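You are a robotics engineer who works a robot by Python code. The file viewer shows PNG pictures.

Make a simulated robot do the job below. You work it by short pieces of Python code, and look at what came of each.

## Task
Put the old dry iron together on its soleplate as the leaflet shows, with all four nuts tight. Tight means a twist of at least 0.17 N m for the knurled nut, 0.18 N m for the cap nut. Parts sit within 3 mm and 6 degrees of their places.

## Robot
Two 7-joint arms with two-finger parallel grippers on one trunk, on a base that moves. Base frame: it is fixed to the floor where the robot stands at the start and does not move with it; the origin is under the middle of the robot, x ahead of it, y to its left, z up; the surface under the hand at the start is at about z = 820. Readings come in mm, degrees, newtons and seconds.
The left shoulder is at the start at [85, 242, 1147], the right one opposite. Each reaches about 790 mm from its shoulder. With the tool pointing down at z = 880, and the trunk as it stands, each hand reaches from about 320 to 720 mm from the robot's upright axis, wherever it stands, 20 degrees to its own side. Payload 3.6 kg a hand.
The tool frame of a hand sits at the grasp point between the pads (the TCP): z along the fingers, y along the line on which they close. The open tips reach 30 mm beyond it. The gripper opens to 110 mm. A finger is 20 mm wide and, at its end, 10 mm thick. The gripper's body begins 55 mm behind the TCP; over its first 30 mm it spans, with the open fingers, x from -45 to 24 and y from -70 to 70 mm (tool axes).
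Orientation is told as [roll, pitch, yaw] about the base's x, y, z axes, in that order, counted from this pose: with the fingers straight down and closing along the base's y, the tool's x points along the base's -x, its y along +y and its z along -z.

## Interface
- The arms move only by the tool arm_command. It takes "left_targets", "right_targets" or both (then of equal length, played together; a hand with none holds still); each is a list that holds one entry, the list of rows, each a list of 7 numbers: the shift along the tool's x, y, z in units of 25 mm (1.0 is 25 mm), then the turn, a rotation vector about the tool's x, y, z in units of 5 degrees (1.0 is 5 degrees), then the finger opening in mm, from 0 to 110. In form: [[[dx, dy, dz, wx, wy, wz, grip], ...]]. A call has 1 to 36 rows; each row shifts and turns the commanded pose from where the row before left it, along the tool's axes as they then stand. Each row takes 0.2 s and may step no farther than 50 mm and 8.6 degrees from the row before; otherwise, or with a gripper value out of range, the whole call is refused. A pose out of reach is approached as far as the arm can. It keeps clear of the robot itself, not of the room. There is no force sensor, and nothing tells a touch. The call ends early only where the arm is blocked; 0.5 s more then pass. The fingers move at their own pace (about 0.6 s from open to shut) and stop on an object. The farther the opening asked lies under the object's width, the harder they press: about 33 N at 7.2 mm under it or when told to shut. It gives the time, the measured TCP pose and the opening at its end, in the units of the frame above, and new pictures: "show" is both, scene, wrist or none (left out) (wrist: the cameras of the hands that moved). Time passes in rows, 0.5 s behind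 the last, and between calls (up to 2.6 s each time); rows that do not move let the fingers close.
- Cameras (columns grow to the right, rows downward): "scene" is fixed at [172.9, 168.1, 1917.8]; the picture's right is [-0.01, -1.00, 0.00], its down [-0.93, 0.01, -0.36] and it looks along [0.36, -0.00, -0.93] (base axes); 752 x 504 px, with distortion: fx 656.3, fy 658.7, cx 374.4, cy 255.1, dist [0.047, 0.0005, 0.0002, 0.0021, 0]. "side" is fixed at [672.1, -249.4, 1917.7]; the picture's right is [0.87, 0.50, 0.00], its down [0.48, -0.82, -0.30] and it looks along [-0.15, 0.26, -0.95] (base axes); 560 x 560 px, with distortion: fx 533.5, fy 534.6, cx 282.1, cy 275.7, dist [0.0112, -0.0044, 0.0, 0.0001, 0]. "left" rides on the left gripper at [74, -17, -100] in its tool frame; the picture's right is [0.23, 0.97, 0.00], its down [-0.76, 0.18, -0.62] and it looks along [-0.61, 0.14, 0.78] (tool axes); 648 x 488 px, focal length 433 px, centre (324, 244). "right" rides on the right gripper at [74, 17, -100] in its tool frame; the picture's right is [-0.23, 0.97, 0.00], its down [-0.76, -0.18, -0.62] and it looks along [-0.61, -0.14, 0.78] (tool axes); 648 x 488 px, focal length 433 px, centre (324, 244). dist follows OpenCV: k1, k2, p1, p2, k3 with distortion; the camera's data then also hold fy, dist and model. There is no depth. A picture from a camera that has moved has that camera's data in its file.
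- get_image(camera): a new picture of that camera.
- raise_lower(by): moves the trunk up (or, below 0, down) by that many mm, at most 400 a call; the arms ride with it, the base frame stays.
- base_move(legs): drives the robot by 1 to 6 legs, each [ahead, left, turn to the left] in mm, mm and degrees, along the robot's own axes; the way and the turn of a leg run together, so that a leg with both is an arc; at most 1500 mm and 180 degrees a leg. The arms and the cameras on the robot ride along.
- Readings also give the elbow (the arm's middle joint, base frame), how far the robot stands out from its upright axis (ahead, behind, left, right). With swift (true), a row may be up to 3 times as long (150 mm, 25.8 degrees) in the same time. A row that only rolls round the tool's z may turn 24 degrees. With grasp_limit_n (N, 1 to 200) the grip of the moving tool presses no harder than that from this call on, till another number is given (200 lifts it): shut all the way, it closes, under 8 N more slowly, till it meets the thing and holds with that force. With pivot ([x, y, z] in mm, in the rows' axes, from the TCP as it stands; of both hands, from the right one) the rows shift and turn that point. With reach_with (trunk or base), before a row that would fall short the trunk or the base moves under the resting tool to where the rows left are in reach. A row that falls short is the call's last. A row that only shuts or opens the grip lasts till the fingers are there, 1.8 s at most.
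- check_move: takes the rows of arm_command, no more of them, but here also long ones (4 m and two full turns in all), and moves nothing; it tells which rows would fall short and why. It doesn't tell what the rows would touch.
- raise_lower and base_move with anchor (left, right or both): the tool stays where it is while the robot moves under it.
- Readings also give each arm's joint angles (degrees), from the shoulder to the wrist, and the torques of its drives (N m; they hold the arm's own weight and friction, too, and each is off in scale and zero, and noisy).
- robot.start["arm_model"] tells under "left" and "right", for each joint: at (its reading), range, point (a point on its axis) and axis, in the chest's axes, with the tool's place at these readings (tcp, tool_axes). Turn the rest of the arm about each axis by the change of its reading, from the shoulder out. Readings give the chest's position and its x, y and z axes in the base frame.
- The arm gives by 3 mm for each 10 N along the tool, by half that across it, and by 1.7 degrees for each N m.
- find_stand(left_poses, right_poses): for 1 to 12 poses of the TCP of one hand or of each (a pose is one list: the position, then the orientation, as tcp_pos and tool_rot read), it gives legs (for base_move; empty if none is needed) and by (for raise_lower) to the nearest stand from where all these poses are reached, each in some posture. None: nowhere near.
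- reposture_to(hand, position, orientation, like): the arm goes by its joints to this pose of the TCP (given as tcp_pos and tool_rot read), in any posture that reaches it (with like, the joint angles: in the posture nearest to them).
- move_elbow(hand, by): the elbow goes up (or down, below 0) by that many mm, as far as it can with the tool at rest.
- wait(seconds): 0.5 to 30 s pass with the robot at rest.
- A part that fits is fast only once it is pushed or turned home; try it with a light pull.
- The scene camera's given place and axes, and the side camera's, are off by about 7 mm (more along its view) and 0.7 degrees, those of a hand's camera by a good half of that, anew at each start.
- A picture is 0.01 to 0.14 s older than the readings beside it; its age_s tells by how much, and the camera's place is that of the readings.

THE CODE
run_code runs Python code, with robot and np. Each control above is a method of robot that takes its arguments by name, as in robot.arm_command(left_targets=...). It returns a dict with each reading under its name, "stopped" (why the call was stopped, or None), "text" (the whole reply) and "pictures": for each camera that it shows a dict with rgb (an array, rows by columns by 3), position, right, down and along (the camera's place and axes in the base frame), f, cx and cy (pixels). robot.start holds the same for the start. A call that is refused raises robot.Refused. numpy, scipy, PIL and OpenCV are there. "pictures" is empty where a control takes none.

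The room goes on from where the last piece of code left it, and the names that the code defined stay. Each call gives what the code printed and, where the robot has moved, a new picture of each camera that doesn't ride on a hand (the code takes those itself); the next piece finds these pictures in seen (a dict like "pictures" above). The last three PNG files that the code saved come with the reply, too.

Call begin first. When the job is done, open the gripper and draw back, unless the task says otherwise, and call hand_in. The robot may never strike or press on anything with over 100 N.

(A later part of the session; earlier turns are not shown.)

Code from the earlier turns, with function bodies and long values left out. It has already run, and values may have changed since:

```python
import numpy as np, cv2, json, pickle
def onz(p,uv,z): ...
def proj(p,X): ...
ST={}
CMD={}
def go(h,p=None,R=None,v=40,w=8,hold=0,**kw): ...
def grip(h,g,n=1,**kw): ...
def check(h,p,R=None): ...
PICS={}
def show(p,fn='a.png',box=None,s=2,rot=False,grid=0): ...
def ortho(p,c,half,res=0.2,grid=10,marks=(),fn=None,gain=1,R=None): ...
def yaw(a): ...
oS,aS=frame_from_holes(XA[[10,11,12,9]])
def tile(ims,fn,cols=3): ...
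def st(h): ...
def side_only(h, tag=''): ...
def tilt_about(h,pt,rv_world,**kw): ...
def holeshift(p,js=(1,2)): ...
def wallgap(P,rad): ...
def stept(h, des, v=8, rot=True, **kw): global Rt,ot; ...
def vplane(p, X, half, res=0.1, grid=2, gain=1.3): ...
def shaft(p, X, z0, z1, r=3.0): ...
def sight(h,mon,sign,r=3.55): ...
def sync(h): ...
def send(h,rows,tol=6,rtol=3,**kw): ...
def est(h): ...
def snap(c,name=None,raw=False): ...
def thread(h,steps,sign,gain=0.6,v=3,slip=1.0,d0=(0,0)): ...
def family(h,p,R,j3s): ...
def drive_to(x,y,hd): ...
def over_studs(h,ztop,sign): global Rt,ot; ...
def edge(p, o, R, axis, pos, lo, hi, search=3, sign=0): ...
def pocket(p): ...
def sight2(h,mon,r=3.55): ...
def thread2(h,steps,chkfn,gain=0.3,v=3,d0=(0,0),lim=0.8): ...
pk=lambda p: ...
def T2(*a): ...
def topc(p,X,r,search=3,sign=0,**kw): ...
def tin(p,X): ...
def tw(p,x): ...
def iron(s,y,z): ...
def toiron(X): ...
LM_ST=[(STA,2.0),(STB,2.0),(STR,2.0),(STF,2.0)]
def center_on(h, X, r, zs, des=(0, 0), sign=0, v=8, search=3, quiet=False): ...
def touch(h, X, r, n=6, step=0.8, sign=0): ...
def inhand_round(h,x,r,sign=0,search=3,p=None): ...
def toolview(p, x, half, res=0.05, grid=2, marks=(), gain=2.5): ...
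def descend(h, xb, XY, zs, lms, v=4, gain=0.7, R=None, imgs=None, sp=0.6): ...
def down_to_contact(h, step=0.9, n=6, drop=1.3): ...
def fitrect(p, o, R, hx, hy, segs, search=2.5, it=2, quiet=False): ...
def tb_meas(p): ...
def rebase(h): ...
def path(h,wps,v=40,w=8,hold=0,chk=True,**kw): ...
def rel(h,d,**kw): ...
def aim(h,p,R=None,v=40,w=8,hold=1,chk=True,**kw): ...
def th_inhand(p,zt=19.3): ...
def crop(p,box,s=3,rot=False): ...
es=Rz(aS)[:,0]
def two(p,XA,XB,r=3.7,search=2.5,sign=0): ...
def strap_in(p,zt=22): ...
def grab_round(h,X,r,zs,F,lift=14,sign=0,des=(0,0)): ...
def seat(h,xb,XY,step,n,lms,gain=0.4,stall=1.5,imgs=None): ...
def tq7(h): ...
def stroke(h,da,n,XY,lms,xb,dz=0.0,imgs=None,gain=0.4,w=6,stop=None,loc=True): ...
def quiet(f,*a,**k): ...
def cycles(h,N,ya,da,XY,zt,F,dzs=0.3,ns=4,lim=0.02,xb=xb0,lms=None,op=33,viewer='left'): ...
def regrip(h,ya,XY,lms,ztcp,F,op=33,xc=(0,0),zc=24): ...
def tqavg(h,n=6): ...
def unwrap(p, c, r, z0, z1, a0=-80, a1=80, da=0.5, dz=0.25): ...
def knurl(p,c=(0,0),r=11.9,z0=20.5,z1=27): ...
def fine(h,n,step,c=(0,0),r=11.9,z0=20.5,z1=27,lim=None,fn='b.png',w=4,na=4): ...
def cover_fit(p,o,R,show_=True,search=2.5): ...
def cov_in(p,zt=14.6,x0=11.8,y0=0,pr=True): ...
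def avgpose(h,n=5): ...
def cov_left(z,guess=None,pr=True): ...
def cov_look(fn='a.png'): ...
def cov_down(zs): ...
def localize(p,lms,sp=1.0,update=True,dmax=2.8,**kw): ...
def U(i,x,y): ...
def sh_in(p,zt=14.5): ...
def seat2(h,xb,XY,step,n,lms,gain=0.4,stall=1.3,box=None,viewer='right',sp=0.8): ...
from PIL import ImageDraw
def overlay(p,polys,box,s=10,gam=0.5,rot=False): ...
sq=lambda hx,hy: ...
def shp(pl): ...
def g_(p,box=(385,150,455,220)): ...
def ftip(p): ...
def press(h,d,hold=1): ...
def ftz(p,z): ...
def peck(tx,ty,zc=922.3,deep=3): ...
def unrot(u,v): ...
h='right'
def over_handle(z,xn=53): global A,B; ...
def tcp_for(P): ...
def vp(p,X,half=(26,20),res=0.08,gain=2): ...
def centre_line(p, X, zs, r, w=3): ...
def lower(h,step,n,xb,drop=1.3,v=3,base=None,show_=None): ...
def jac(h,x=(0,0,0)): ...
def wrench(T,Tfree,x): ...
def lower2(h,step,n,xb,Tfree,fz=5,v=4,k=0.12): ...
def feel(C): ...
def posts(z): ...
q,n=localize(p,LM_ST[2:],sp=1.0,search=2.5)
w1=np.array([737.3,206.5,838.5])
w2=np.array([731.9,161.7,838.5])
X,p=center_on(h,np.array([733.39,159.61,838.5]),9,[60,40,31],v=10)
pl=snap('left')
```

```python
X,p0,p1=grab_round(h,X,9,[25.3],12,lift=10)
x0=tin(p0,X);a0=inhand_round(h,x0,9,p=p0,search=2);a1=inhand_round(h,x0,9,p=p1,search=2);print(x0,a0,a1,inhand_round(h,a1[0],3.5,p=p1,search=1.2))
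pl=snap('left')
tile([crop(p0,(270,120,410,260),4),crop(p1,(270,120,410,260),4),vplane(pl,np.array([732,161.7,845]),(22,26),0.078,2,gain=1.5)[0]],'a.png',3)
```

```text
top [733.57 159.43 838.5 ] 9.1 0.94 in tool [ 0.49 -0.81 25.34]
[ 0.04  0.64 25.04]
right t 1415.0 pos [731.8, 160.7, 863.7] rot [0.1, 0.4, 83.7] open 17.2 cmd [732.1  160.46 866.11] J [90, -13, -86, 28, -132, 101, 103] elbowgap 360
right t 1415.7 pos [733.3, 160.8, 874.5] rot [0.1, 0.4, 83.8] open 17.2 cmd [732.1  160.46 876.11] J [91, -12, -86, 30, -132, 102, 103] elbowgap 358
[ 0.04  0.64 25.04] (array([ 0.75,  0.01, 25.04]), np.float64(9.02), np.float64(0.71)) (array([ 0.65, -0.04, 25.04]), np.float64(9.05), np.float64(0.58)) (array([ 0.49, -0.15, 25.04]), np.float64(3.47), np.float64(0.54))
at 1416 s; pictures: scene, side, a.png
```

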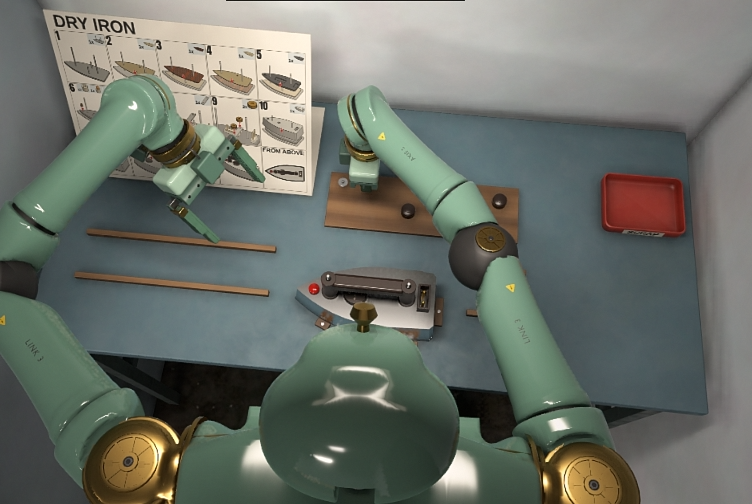

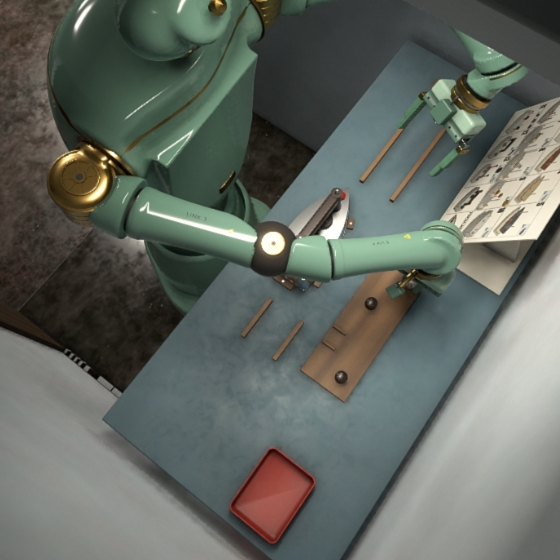

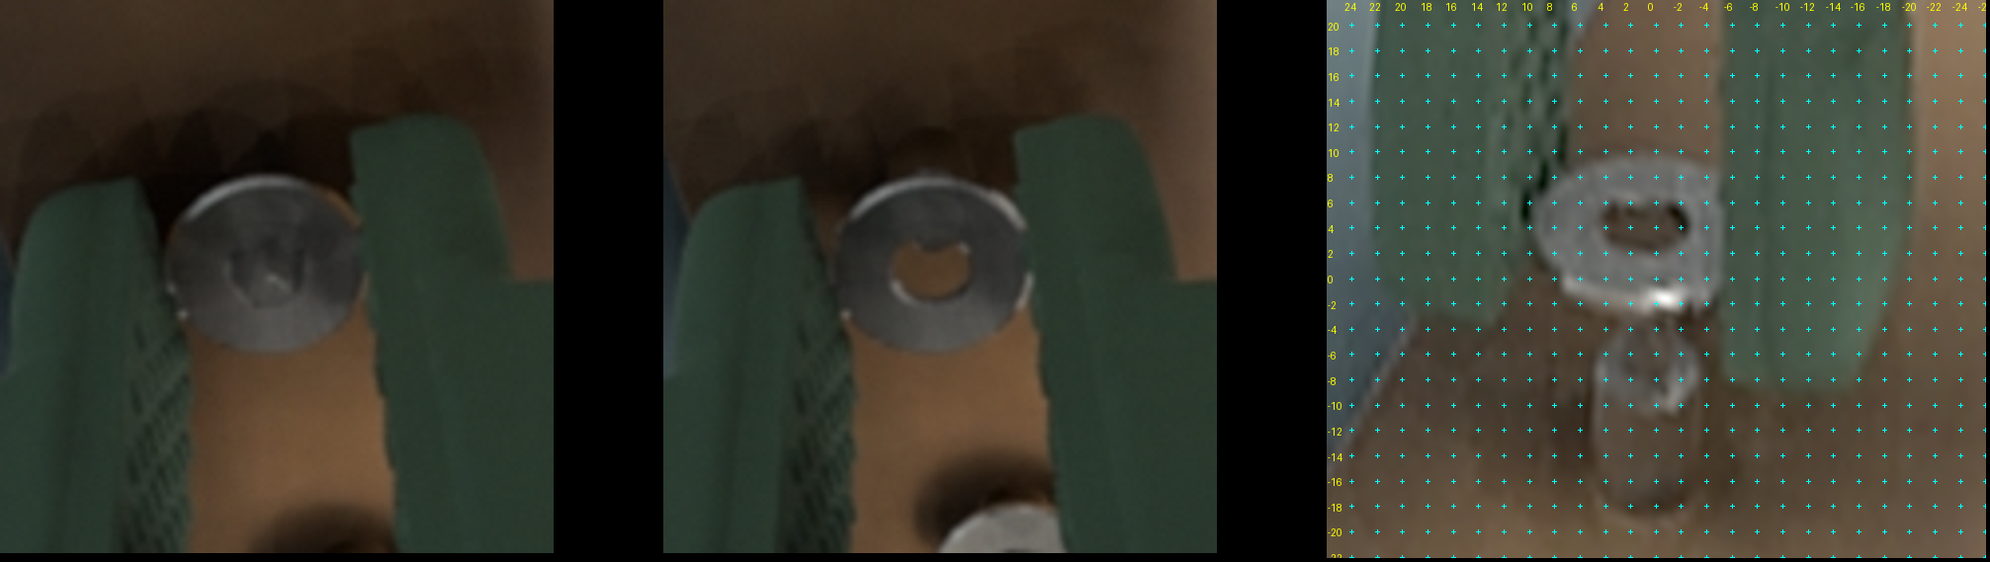

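```python
xw=np.array([0.6,-0.05,25.04])
TF=iron(84,0,959.5);TR=iron(-42,0,959.5)
rel(h,[0,0,50],v=15,hold=0,chk=False)
aim(h,[680,170,1020],yaw(aS),v=30,w=6)
aim(h,TF+[0,0,30]-yaw(aS)@xw,yaw(aS),v=25,w=6);st(h)
p=snap(h);print(inhand_round(h,xw,9,p=p,search=2))
Y,r_,q_=topc(p,TF,2.0,search=3);print(Y-TF,r_,q_,tin(p,Y))
Y2,r_,q_=topc(p,TF-[0,0,10.5],11.8,search=3);print(Y2-TF,r_,q_,tin(p,Y2))
tile([crop(p,(250,70,430,250),5),ortho(p,TF,16,0.04,2,gain=1.5)],'a.png',2)
```

```text
right t 1420.4 pos [512.4, 224.2, 1015.6] rot [0.0, -0.1, 83.8] open 17.2 cmd [ 512.13  223.57 1016.08] J [100, 0, -78, 98, -134, 127, 146] elbowgap 323
(array([ 0.58,  0.09, 25.04]), np.float64(8.91), np.float64(0.62))
[ 0.93 -0.51  0.  ] 2.2 0.46 [ 1.55 -1.26 55.99]
[ -0.45  -0.79 -10.5 ] 11.71 0.69 [ 1.99  0.08 66.49]
at 1420 s; pictures: scene, side, a.png
```

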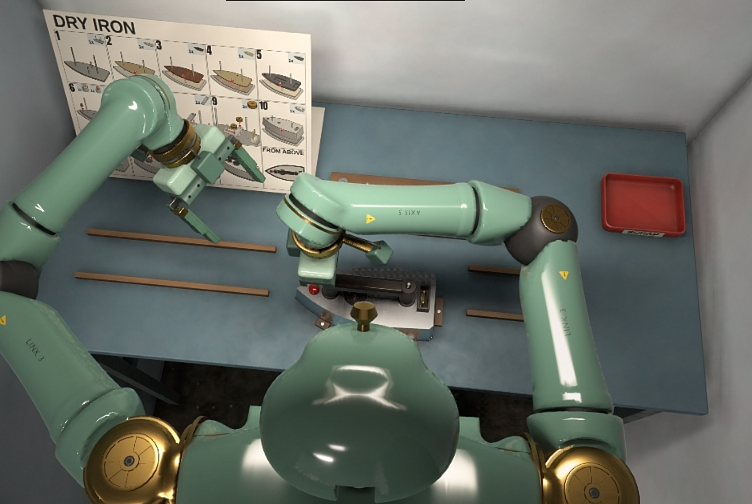

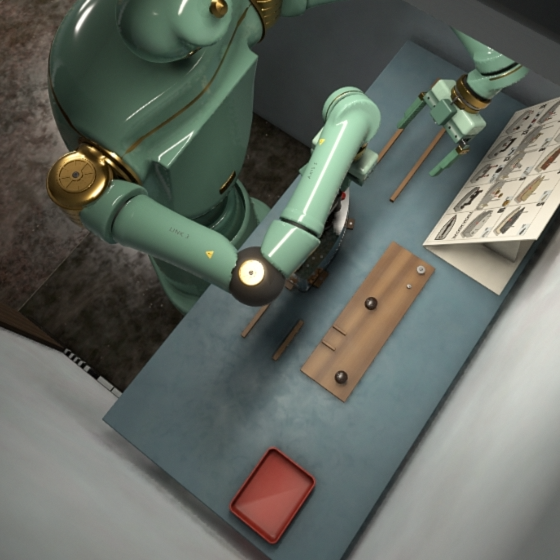

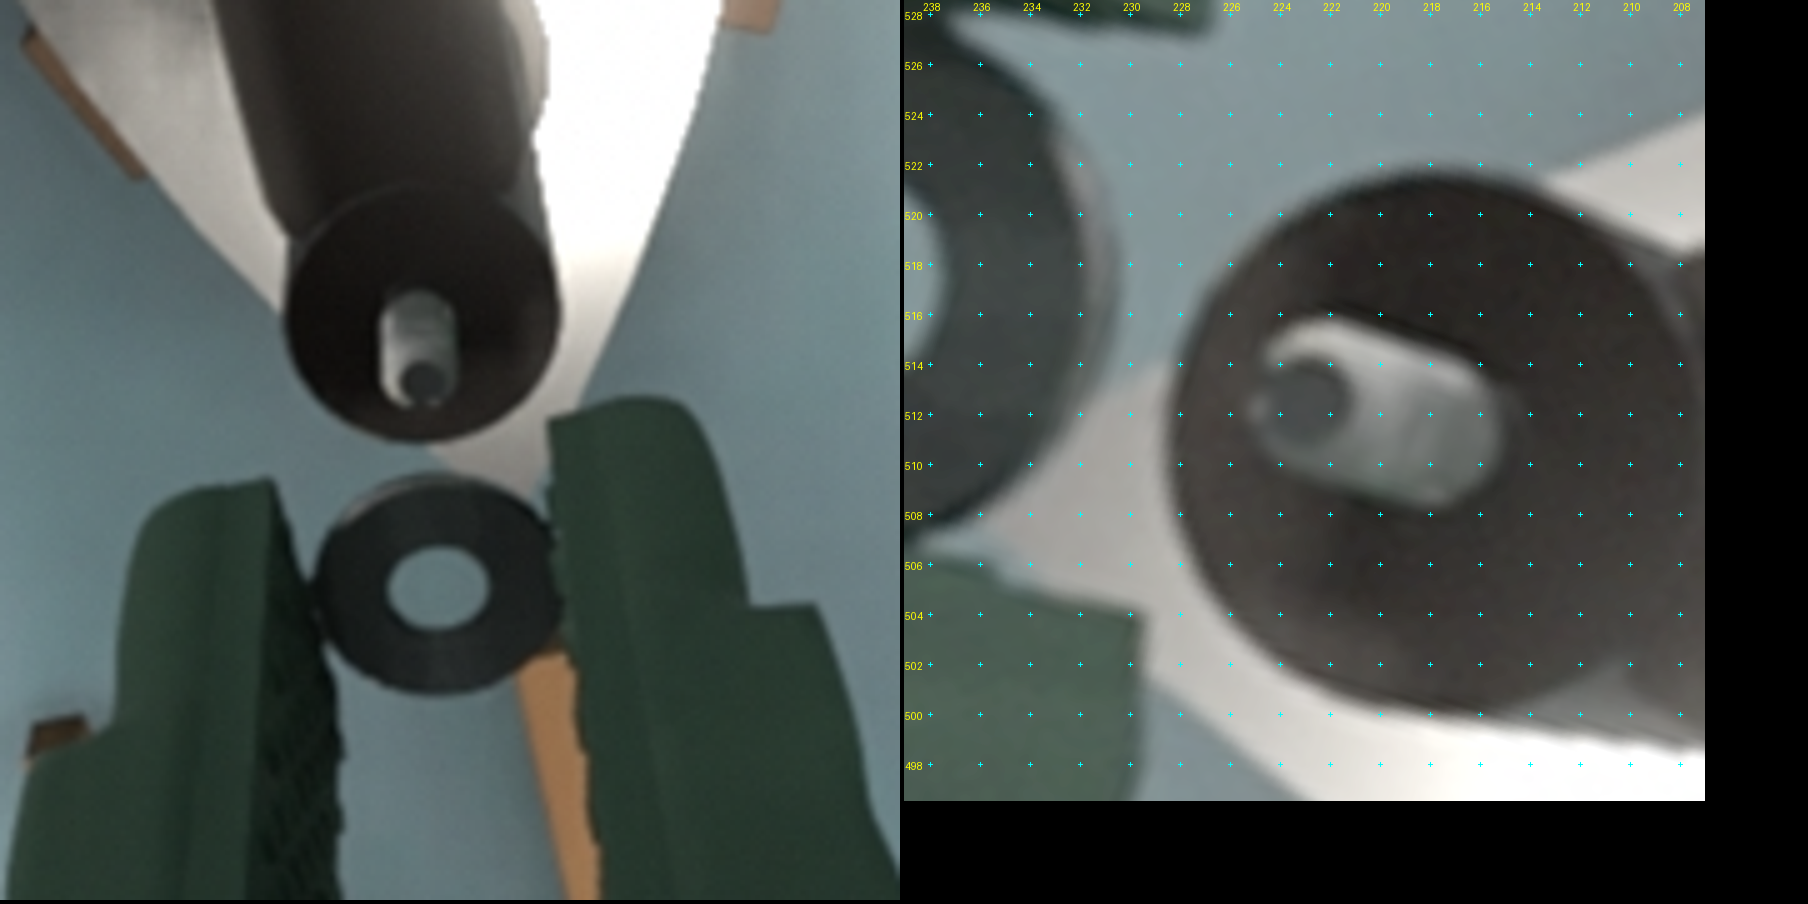

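```python
PF=np.array([512.22,222.45,949.0])
LPF=[(PF,11.75)]
imgs=[]
descend(h,xw,TF,[980,972,964.5],LPF,v=6,imgs=imgs)
p=imgs[-1];pl=snap('left')
def marks(p,pts,box,s):
    im=crop(p,box,s);d=ImageDraw.Draw(im)
    for X,c in pts:
        u,v=proj(p,X);u=(u+0.5-box[0])*s;v=(v+0.5-box[1])*s;d.ellipse([u-3,v-3,u+3,v+3],outline=c)
    return im
cur=tw(p,xw)
tile([marks(p,[(np.r_[cur[:2],959.5],'red'),(cur,'yellow')],(290,130,390,230),8),vplane(pl,TF,(16,22),0.05,2,gain=1.7)[0]],'a.png',2)
```

```text
localize: nothing seen
 localize: nothing seen
 z 979.9 (asked 980.0) n0 xy off [0.13 0.03] tq [11.6, 1.26, 6.17, 0.15]
 localize: nothing seen
 localize: nothing seen
 z 971.9 (asked 972.0) n0 xy off [-0.07  0.18] tq [12.78, 0.16, 5.58, 0.73]
 localize: nothing seen
 localize: nothing seen
 z 964.2 (asked 964.5) n0 xy off [ 0.11 -0.19] tq [12.62, 0.83, 6.51, 1.11]
at 1423 s; pictures: scene, side, a.png
```

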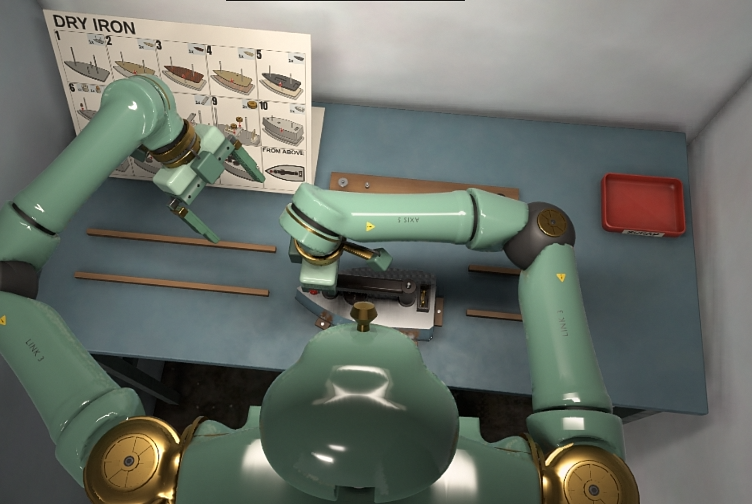

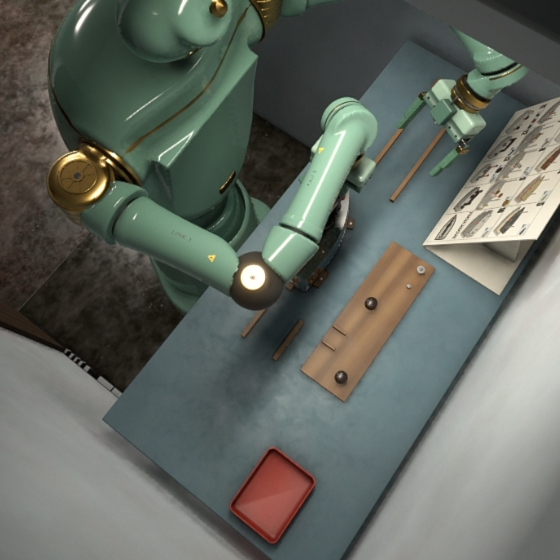

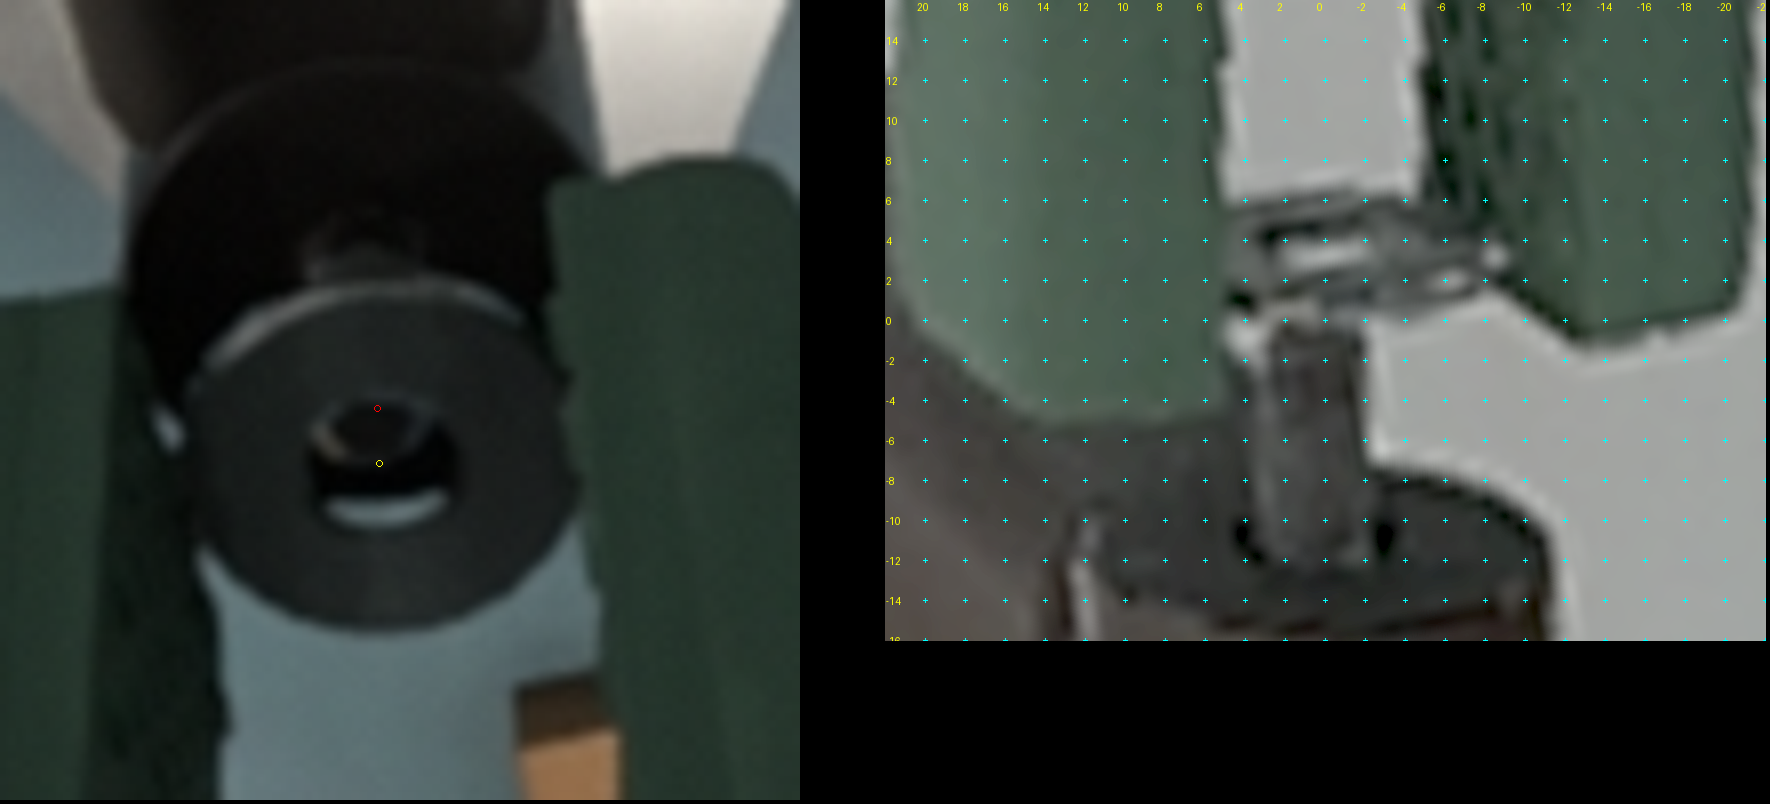

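```python
go(h,CMD[h][0]+np.array([0.3,0,0]),v=3,hold=0,chk=False)
ims=[];ims2=[]
for k in range(6):
    go(h,CMD[h][0]+[0,0,-1.6],v=3,hold=1,chk=False);p=snap(h);pl=snap('left')
    print(np.round(tw(p,xw),1),inhand_round(h,xw,9,p=p,search=1.5),ST[h+'_joint torques'])
    ims.append(ImageEnhance.Brightness(crop(p,(300,150,380,225),4)).enhance(2) if 'ImageEnhance' in globals() else crop(p,(300,150,380,225),4));ims2.append(vplane(pl,TF-[0,0,4],(12,16),0.1,2,gain=1.7)[0])
tile(ims+ims2,'a.png',6)
```

```text
[513.3 222.6 962.6] (array([ 0.8 ,  0.01, 25.04]), np.float64(9.06), np.float64(0.65)) [12.56, 0.8, 6.17, 0.84, 0.03, -0.17, -0.22]
[513.  222.6 961. ] (array([ 0.74,  0.03, 25.04]), np.float64(9.04), np.float64(0.67)) [12.6, -0.51, 6.06, 0.9, 0.06, -0.15, -0.14]
[513.  222.4 959.2] (array([ 0.72,  0.04, 25.04]), np.float64(8.99), np.float64(0.71)) [13.15, -0.05, 5.74, 0.35, 0.06, -0.24, -0.2]
[512.8 222.8 957.7] (array([ 0.7 ,  0.07, 25.04]), np.float64(8.98), np.float64(0.67)) [12.24, -0.58, 6.27, 1.43, 0.12, -0.15, -0.2]
[512.8 222.6 956.2] (array([ 0.71,  0.05, 25.04]), np.float64(8.97), np.float64(0.67)) [12.36, 0.57, 6.36, 0.88, -0.01, -0.3, -0.22]
[513.3 222.7 954.3] (array([ 0.69,  0.09, 25.04]), np.float64(8.97), np.float64(0.67)) [12.22, 0.31, 6.44, 0.11, -0.04, -0.32, -0.25]
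at 1426 s; pictures: scene, side, a.png
```

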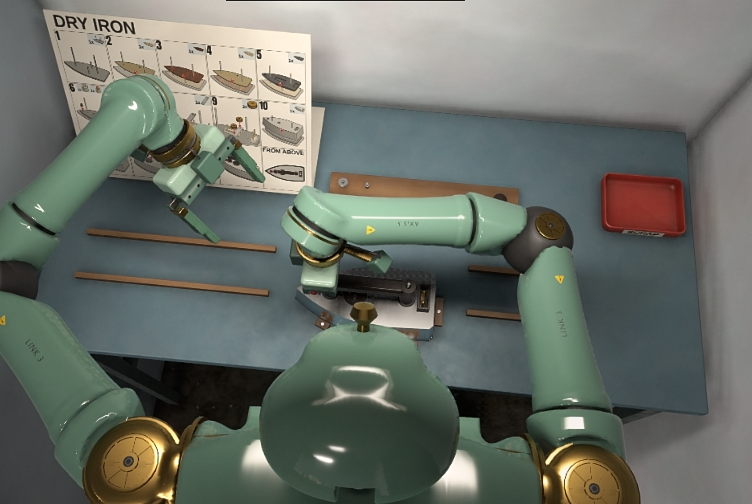

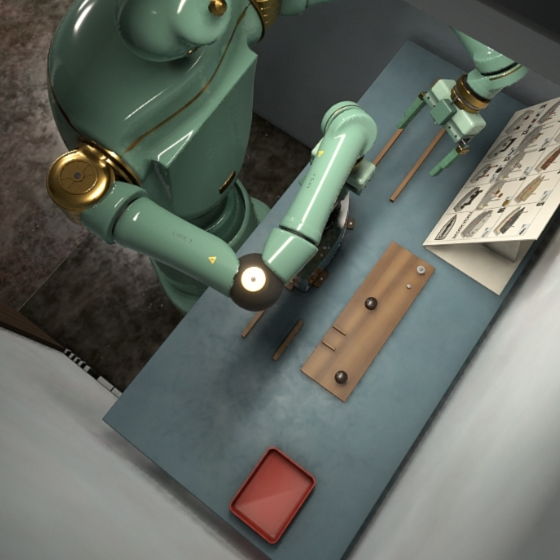

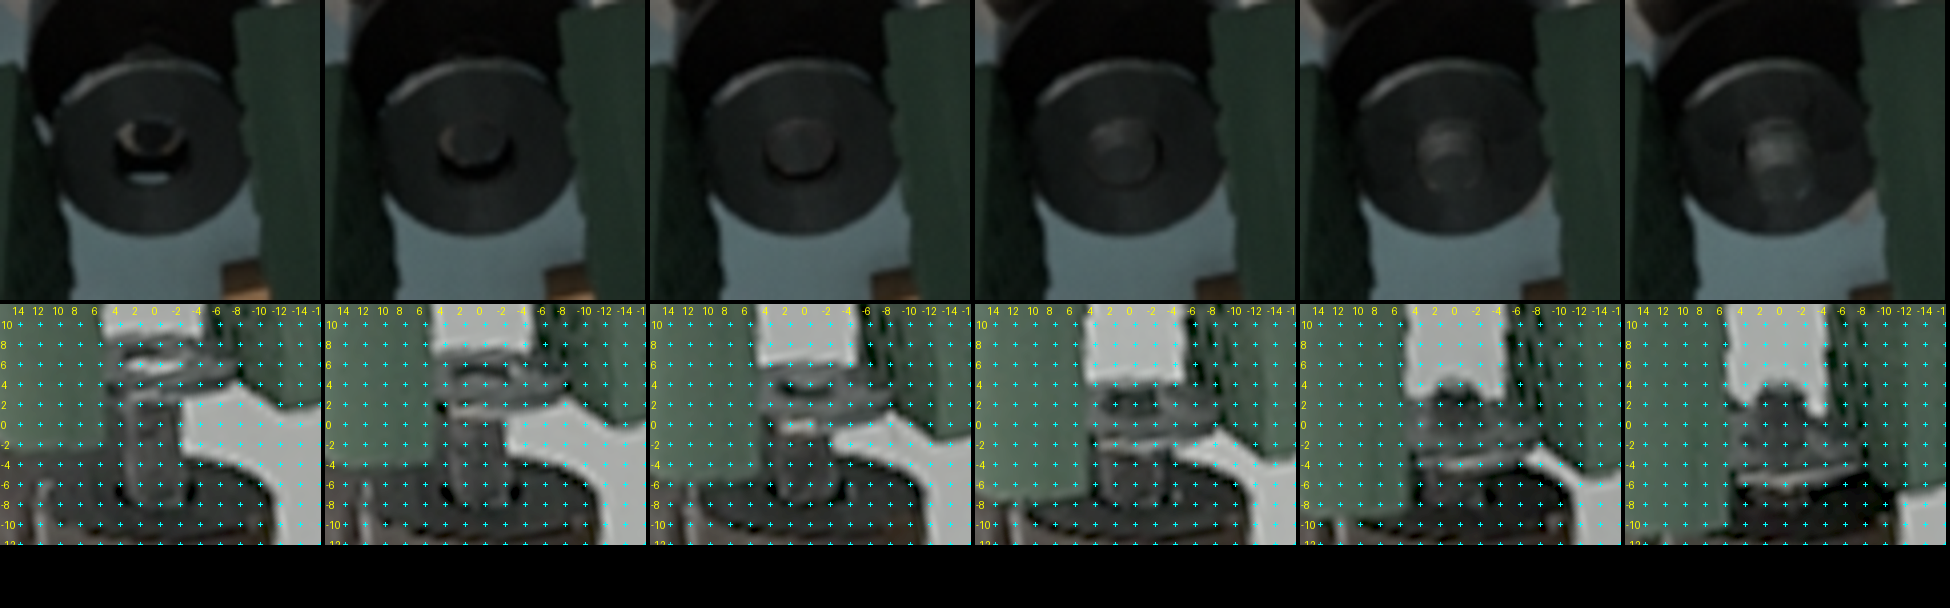

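```python
grip(h,30,2)
rel(h,[0,0,14],v=6,hold=1,chk=False)
p=snap(h);pl=snap('left')
tile([crop(p,(280,110,400,230),6),vplane(pl,TF-[0,0,6],(16,22),0.05,2,gain=1.7)[0]],'a.png',2)
rel(h,[0,0,30],v=15,hold=0,chk=False)
aim(h,[660,195,1010],yaw(aS),v=30,w=6)
print(check(h,[738,204.5,863],yaw(aS)))
aim(h,[738,204.5,920],yaw(aS),v=25,w=6);st(h)
p=snap(h);print(topc(p,np.array([738.0,204.6,838.5]),9,search=3));show(p,'b.png')
```

```text
right hand would fall short: row 4 (row 4: joint 2 at its end (1 is at the shoulder); short by 28.0 mm and 0.0 degrees; the last pose is in reach with the trunk moved by -50.0 mm; with reach_with the robot looks for a place from which the rows are in reach)
CHECK: right hand would fall short: row 5 (row 5: joint 2 at its end (1 is at the shoulder); short by 14.0 mm and 0.0 degrees; the last pose is in reach with the trunk moved by -50.0 mm; with reach_with the robot looks for a place from which the rows are in reach)
Traceback (most recent call last):
  File "code223", line 8, in <module>
    aim(h,[738,204.5,920],yaw(aS),v=25,w=6);st(h)
    ~~~^^^^^^^^^^^^^^^^^^^^^^^^^^^^^^^^^^^^
  File "code88", line 14, in aim
    return go(h,np.array(p,float)-OFF[h],Rot.from_rotvec(-AOFF[h],degrees=True).as_matrix()@R,v=v,w=w,hold=hold,chk=chk,shift=True,**kw)
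  File "code88", line 10, in path
    return _path(h,wps,v,w,hold,chk,**kw)
Halt
at 1431 s; pictures: scene, side, a.png
```

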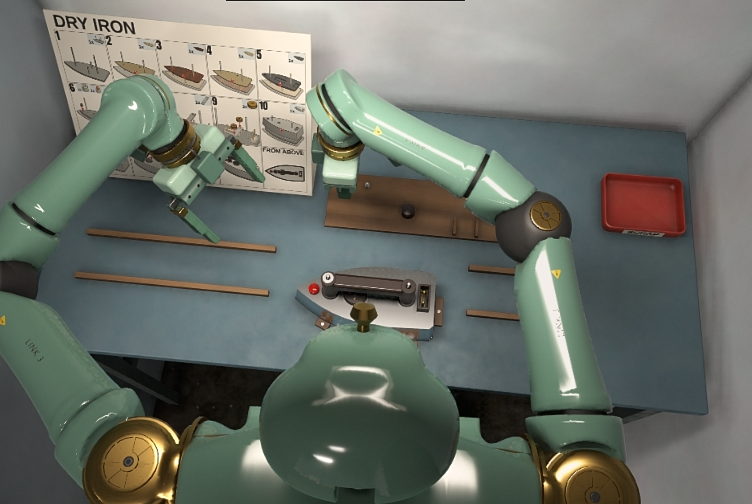

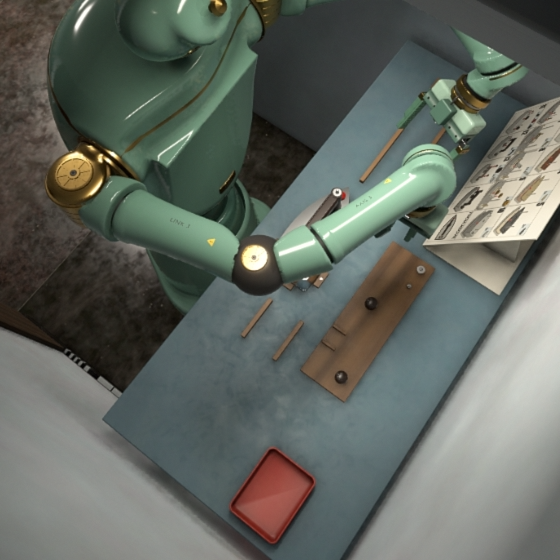

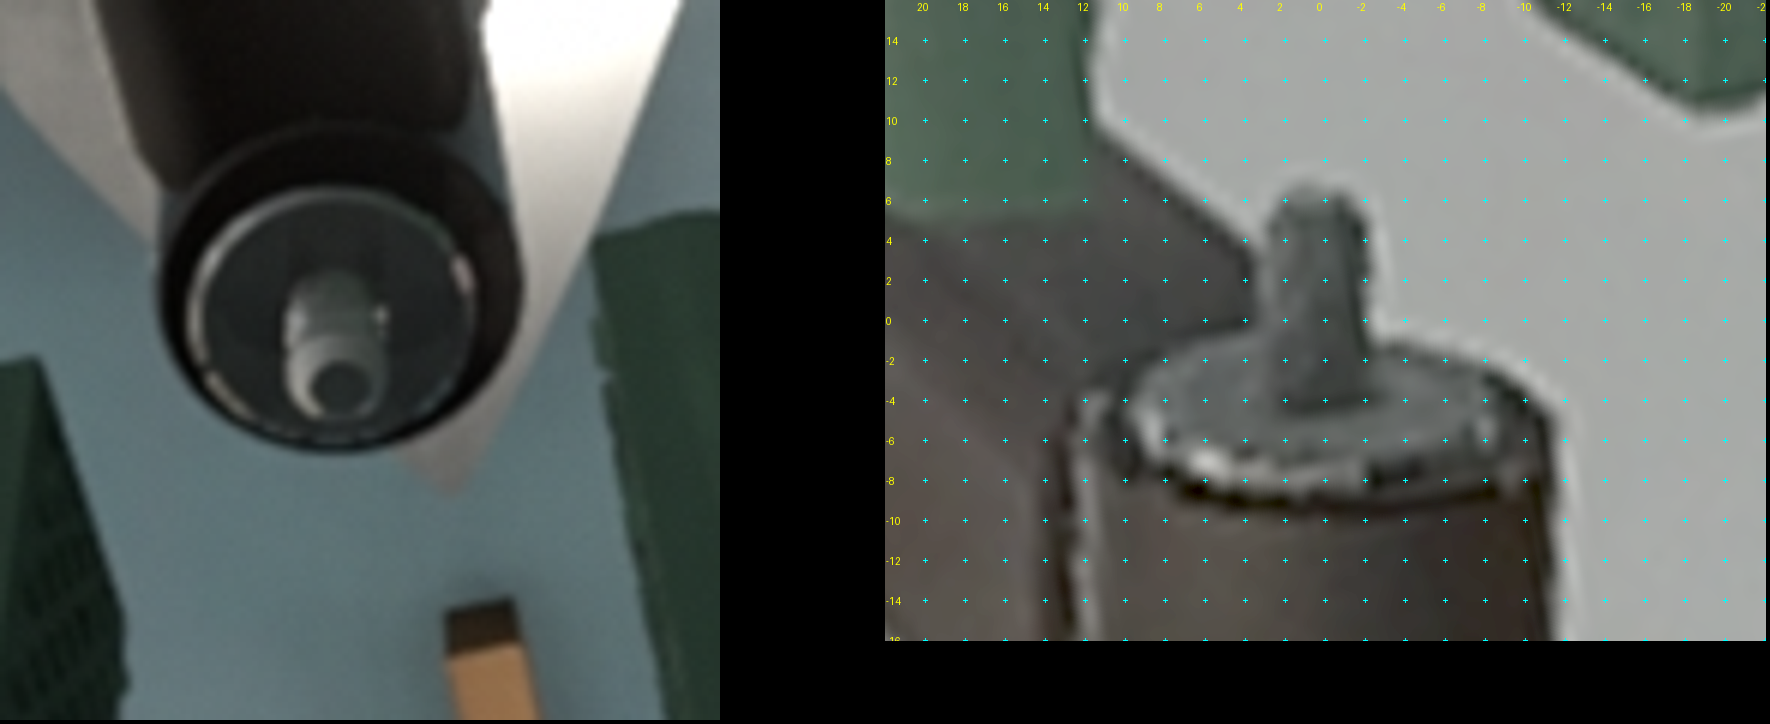

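```python
drive_to(152,190,-3.3)
print(check(h,[738,204.5,863],yaw(aS)))
aim(h,[730,185,960],yaw(aS),v=25,w=6);st(h)
p=snap(h);show(p,'b.png');pl=snap('left');show(pl,'a.png',rot=True)
print(topc(p,np.array([738.0,204.6,838.5]),9,search=3))
```

```text
None [155.9, 193.7, -3.3] [595.0, 303.0, 544.0, 297.0]
left t 1432.2 pos [657.2, 391.0, 1015.6] rot [-0.2, -32.2, -122.0] open 110.1 cmd [ 657.2  391.  1015.6] J [92, 52, -72, 92, 155, -116, -37] elbowgap 80
right t 1432.2 pos [695.3, 209.8, 1009.3] rot [0.0, 0.0, 83.8] open 30.6 cmd [ 695.3  209.8 1009.3] J [103, -2, -83, 64, -132, 120, 118] elbowgap 307
every row is in reach
right t 1433.4 pos [729.4, 185.3, 961.0] rot [0.0, -0.1, 83.8] open 30.6 cmd [730. 185. 960.] J [98, -2, -85, 56, -132, 114, 113] elbowgap 301
(array([737.6 , 205.08, 838.5 ]), np.float64(8.82), np.float64(0.9))
at 1433 s; pictures: scene, side, b.png, a.png
```

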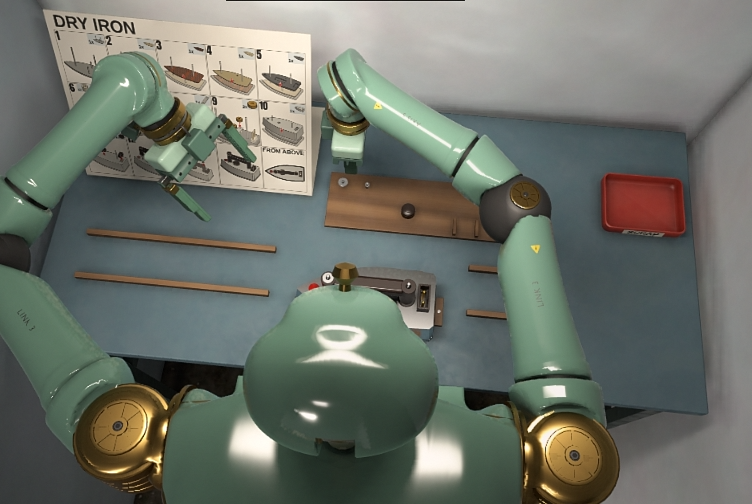

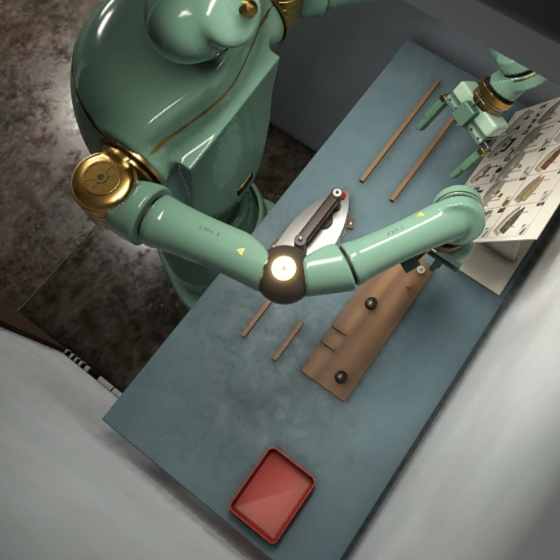

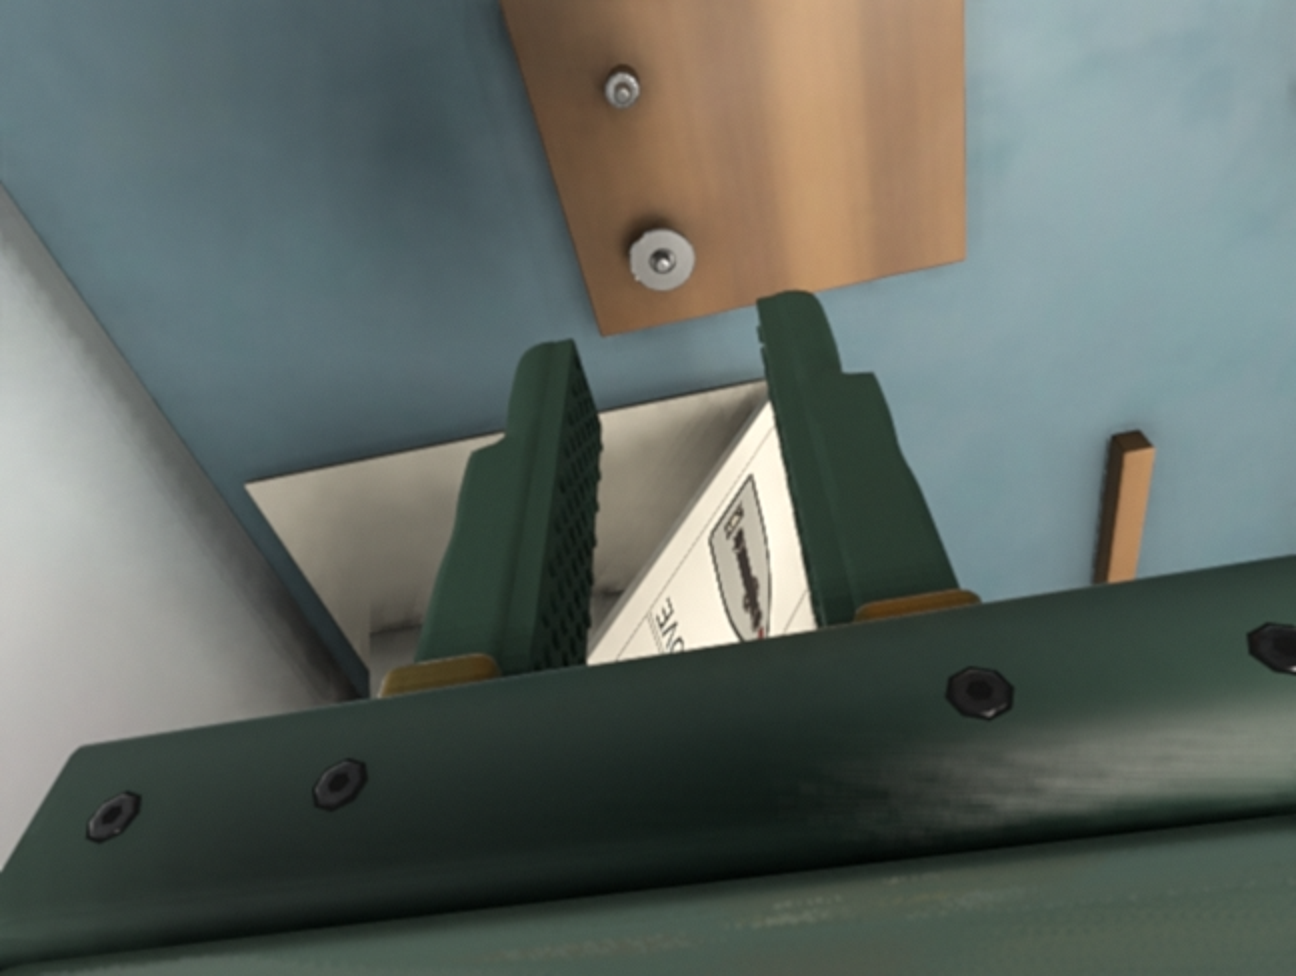

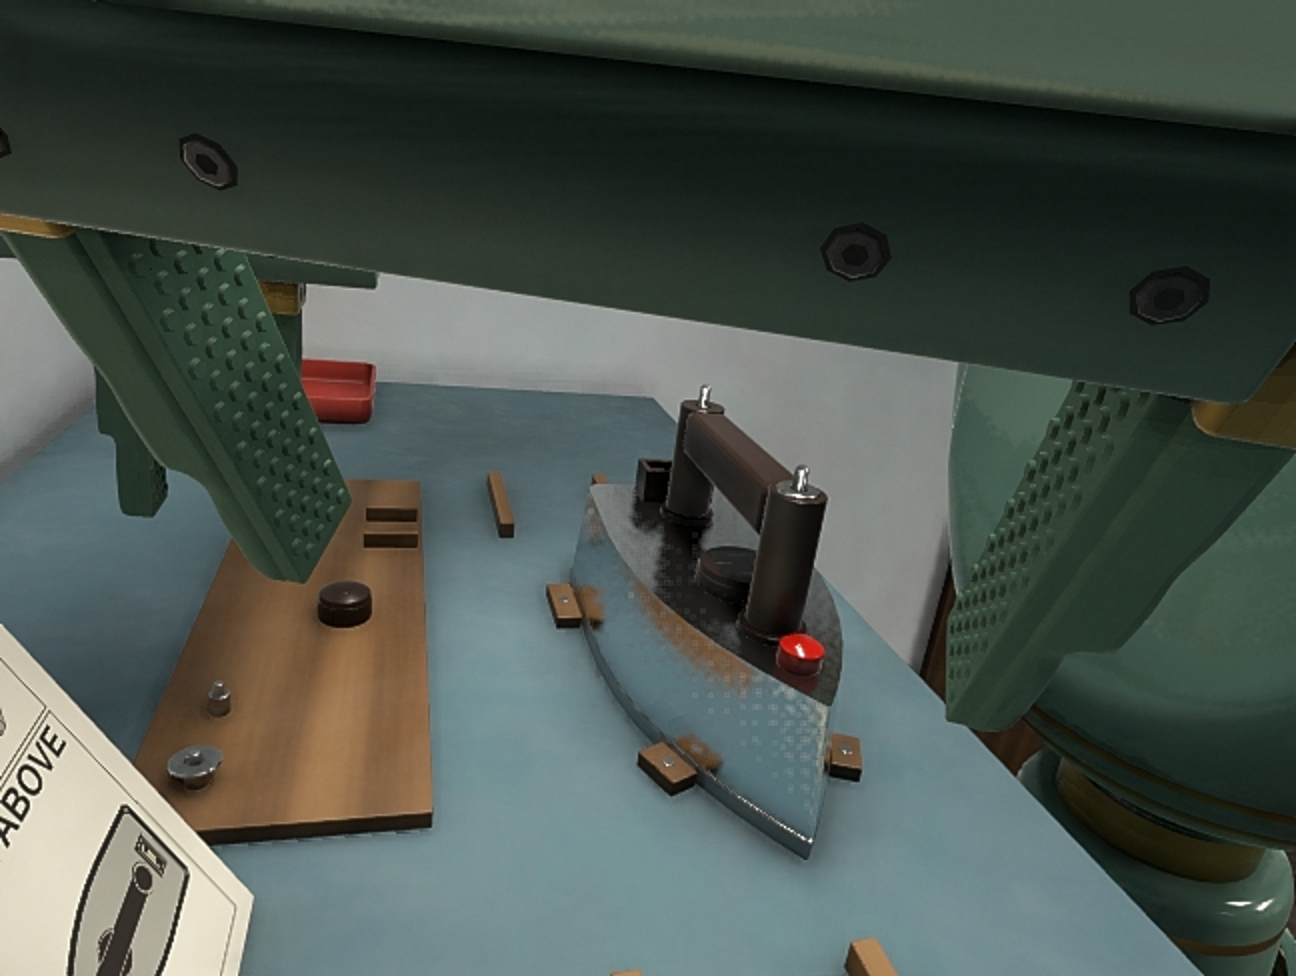

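```python
def plane(p,uv1,uv2):
    a=onz(p,uv1,800)-p['position'];b=onz(p,uv2,800)-p['position'];n=np.cross(a,b);return n/np.linalg.norm(n),p['position']
n1,c1=plane(p,np.array([769,402])/2,np.array([586,660])/2);n2,c2=plane(pl,unrot(253,893),unrot(0,625))
Tp=np.array([737.6,205.1,863.8]);M=yaw(aS)
for z in (822,900,920,950,1000,1050):
    P=np.linalg.solve(np.array([n1,n2,[0,0,1]]),[n1@c1,n2@c2,z]);print(np.round(P,1),'in tool at the pick',np.round(M.T@(P-Tp),1))
```

```text
[713.9 264.  822. ] in tool at the pick [-56.   29.9  41.8]
[759.6 259.3 900. ] in tool at the pick [-56.3 -16.  -36.2]
[771.3 258.1 920. ] in tool at the pick [-56.3 -27.8 -56.2]
[788.9 256.3 950. ] in tool at the pick [-56.4 -45.5 -86.2]
[ 818.2  253.3 1000. ] in tool at the pick [ -56.6  -74.9 -136.2]
[ 847.5  250.3 1050. ] in tool at the pick [ -56.8 -104.3 -186.2]
at 1433 s; pictures: none, as the robot has not moved
```

```python
X,p=center_on(h,np.array([737.6,205.08,838.5]),9,[90,60,45,32],v=10,des=(-2.5,0));st(h);print(ST[h+'_joint torques'])
pl=snap('left');show(pl,'b.png',rot=True)
X,p0,p1=grab_round(h,X,9,[25.3],12,lift=10,des=(-2.5,0))
x0=tin(p0,X);a0=inhand_round(h,x0,9,p=p0,search=2);a1=inhand_round(h,x0,9,p=p1,search=2);print(x0,a0,a1,inhand_round(h,a1[0],3.5,p=p1,search=1.2))
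tile([crop(p0,(270,120,410,260),4),crop(p1,(270,120,410,260),4)],'a.png',3)
```

```text
top [737.38 204.96 838.5 ] 8.95 0.83 in tool [-2.43 -0.02 90.34]
 top [737.05 204.79 838.5 ] 9.04 0.85 in tool [-1.93  0.89 59.68]
 top [737.   204.81 838.5 ] 9.04 0.96 in tool [-2.27 -0.05 44.76]
 top [737.24 205.41 838.5 ] 9.08 0.9 in tool [-3.38  0.34 32.43]
right t 1437.7 pos [738.2, 201.4, 871.8] rot [0.0, 0.0, 83.8] open 30.6 cmd [736.8  201.61 870.17] J [89, -8, -86, 45, -134, 104, 114] elbowgap 318
[16.15, -0.85, 3.91, 0.54, 0.15, -0.09, -0.25]
 top [737.35 205.46 838.5 ] 9.12 0.85 in tool [-2.27 -0.29 25.89]
right t 1440.1 pos [738.0, 203.1, 863.8] rot [-0.3, 0.0, 83.8] open 17.3 cmd [736.56 202.52 863.04] J [88, -8, -86, 45, -135, 103, 114] elbowgap 320
right t 1441.0 pos [737.2, 203.4, 875.2] rot [-0.1, 0.0, 83.8] open 17.3 cmd [736.56 202.52 873.04] J [90, -8, -86, 45, -134, 104, 114] elbowgap 316
[-2.27 -0.29 25.89] (array([-3.02, -0.04, 25.89]), np.float64(9.25), np.float64(0.67)) (array([-2.82, -0.35, 25.89]), np.float64(8.94), np.float64(0.52)) (array([-3.28,  0.16, 25.89]), np.float64(3.64), np.float64(0.75))
at 1441 s; pictures: scene, side, b.png, a.png
```

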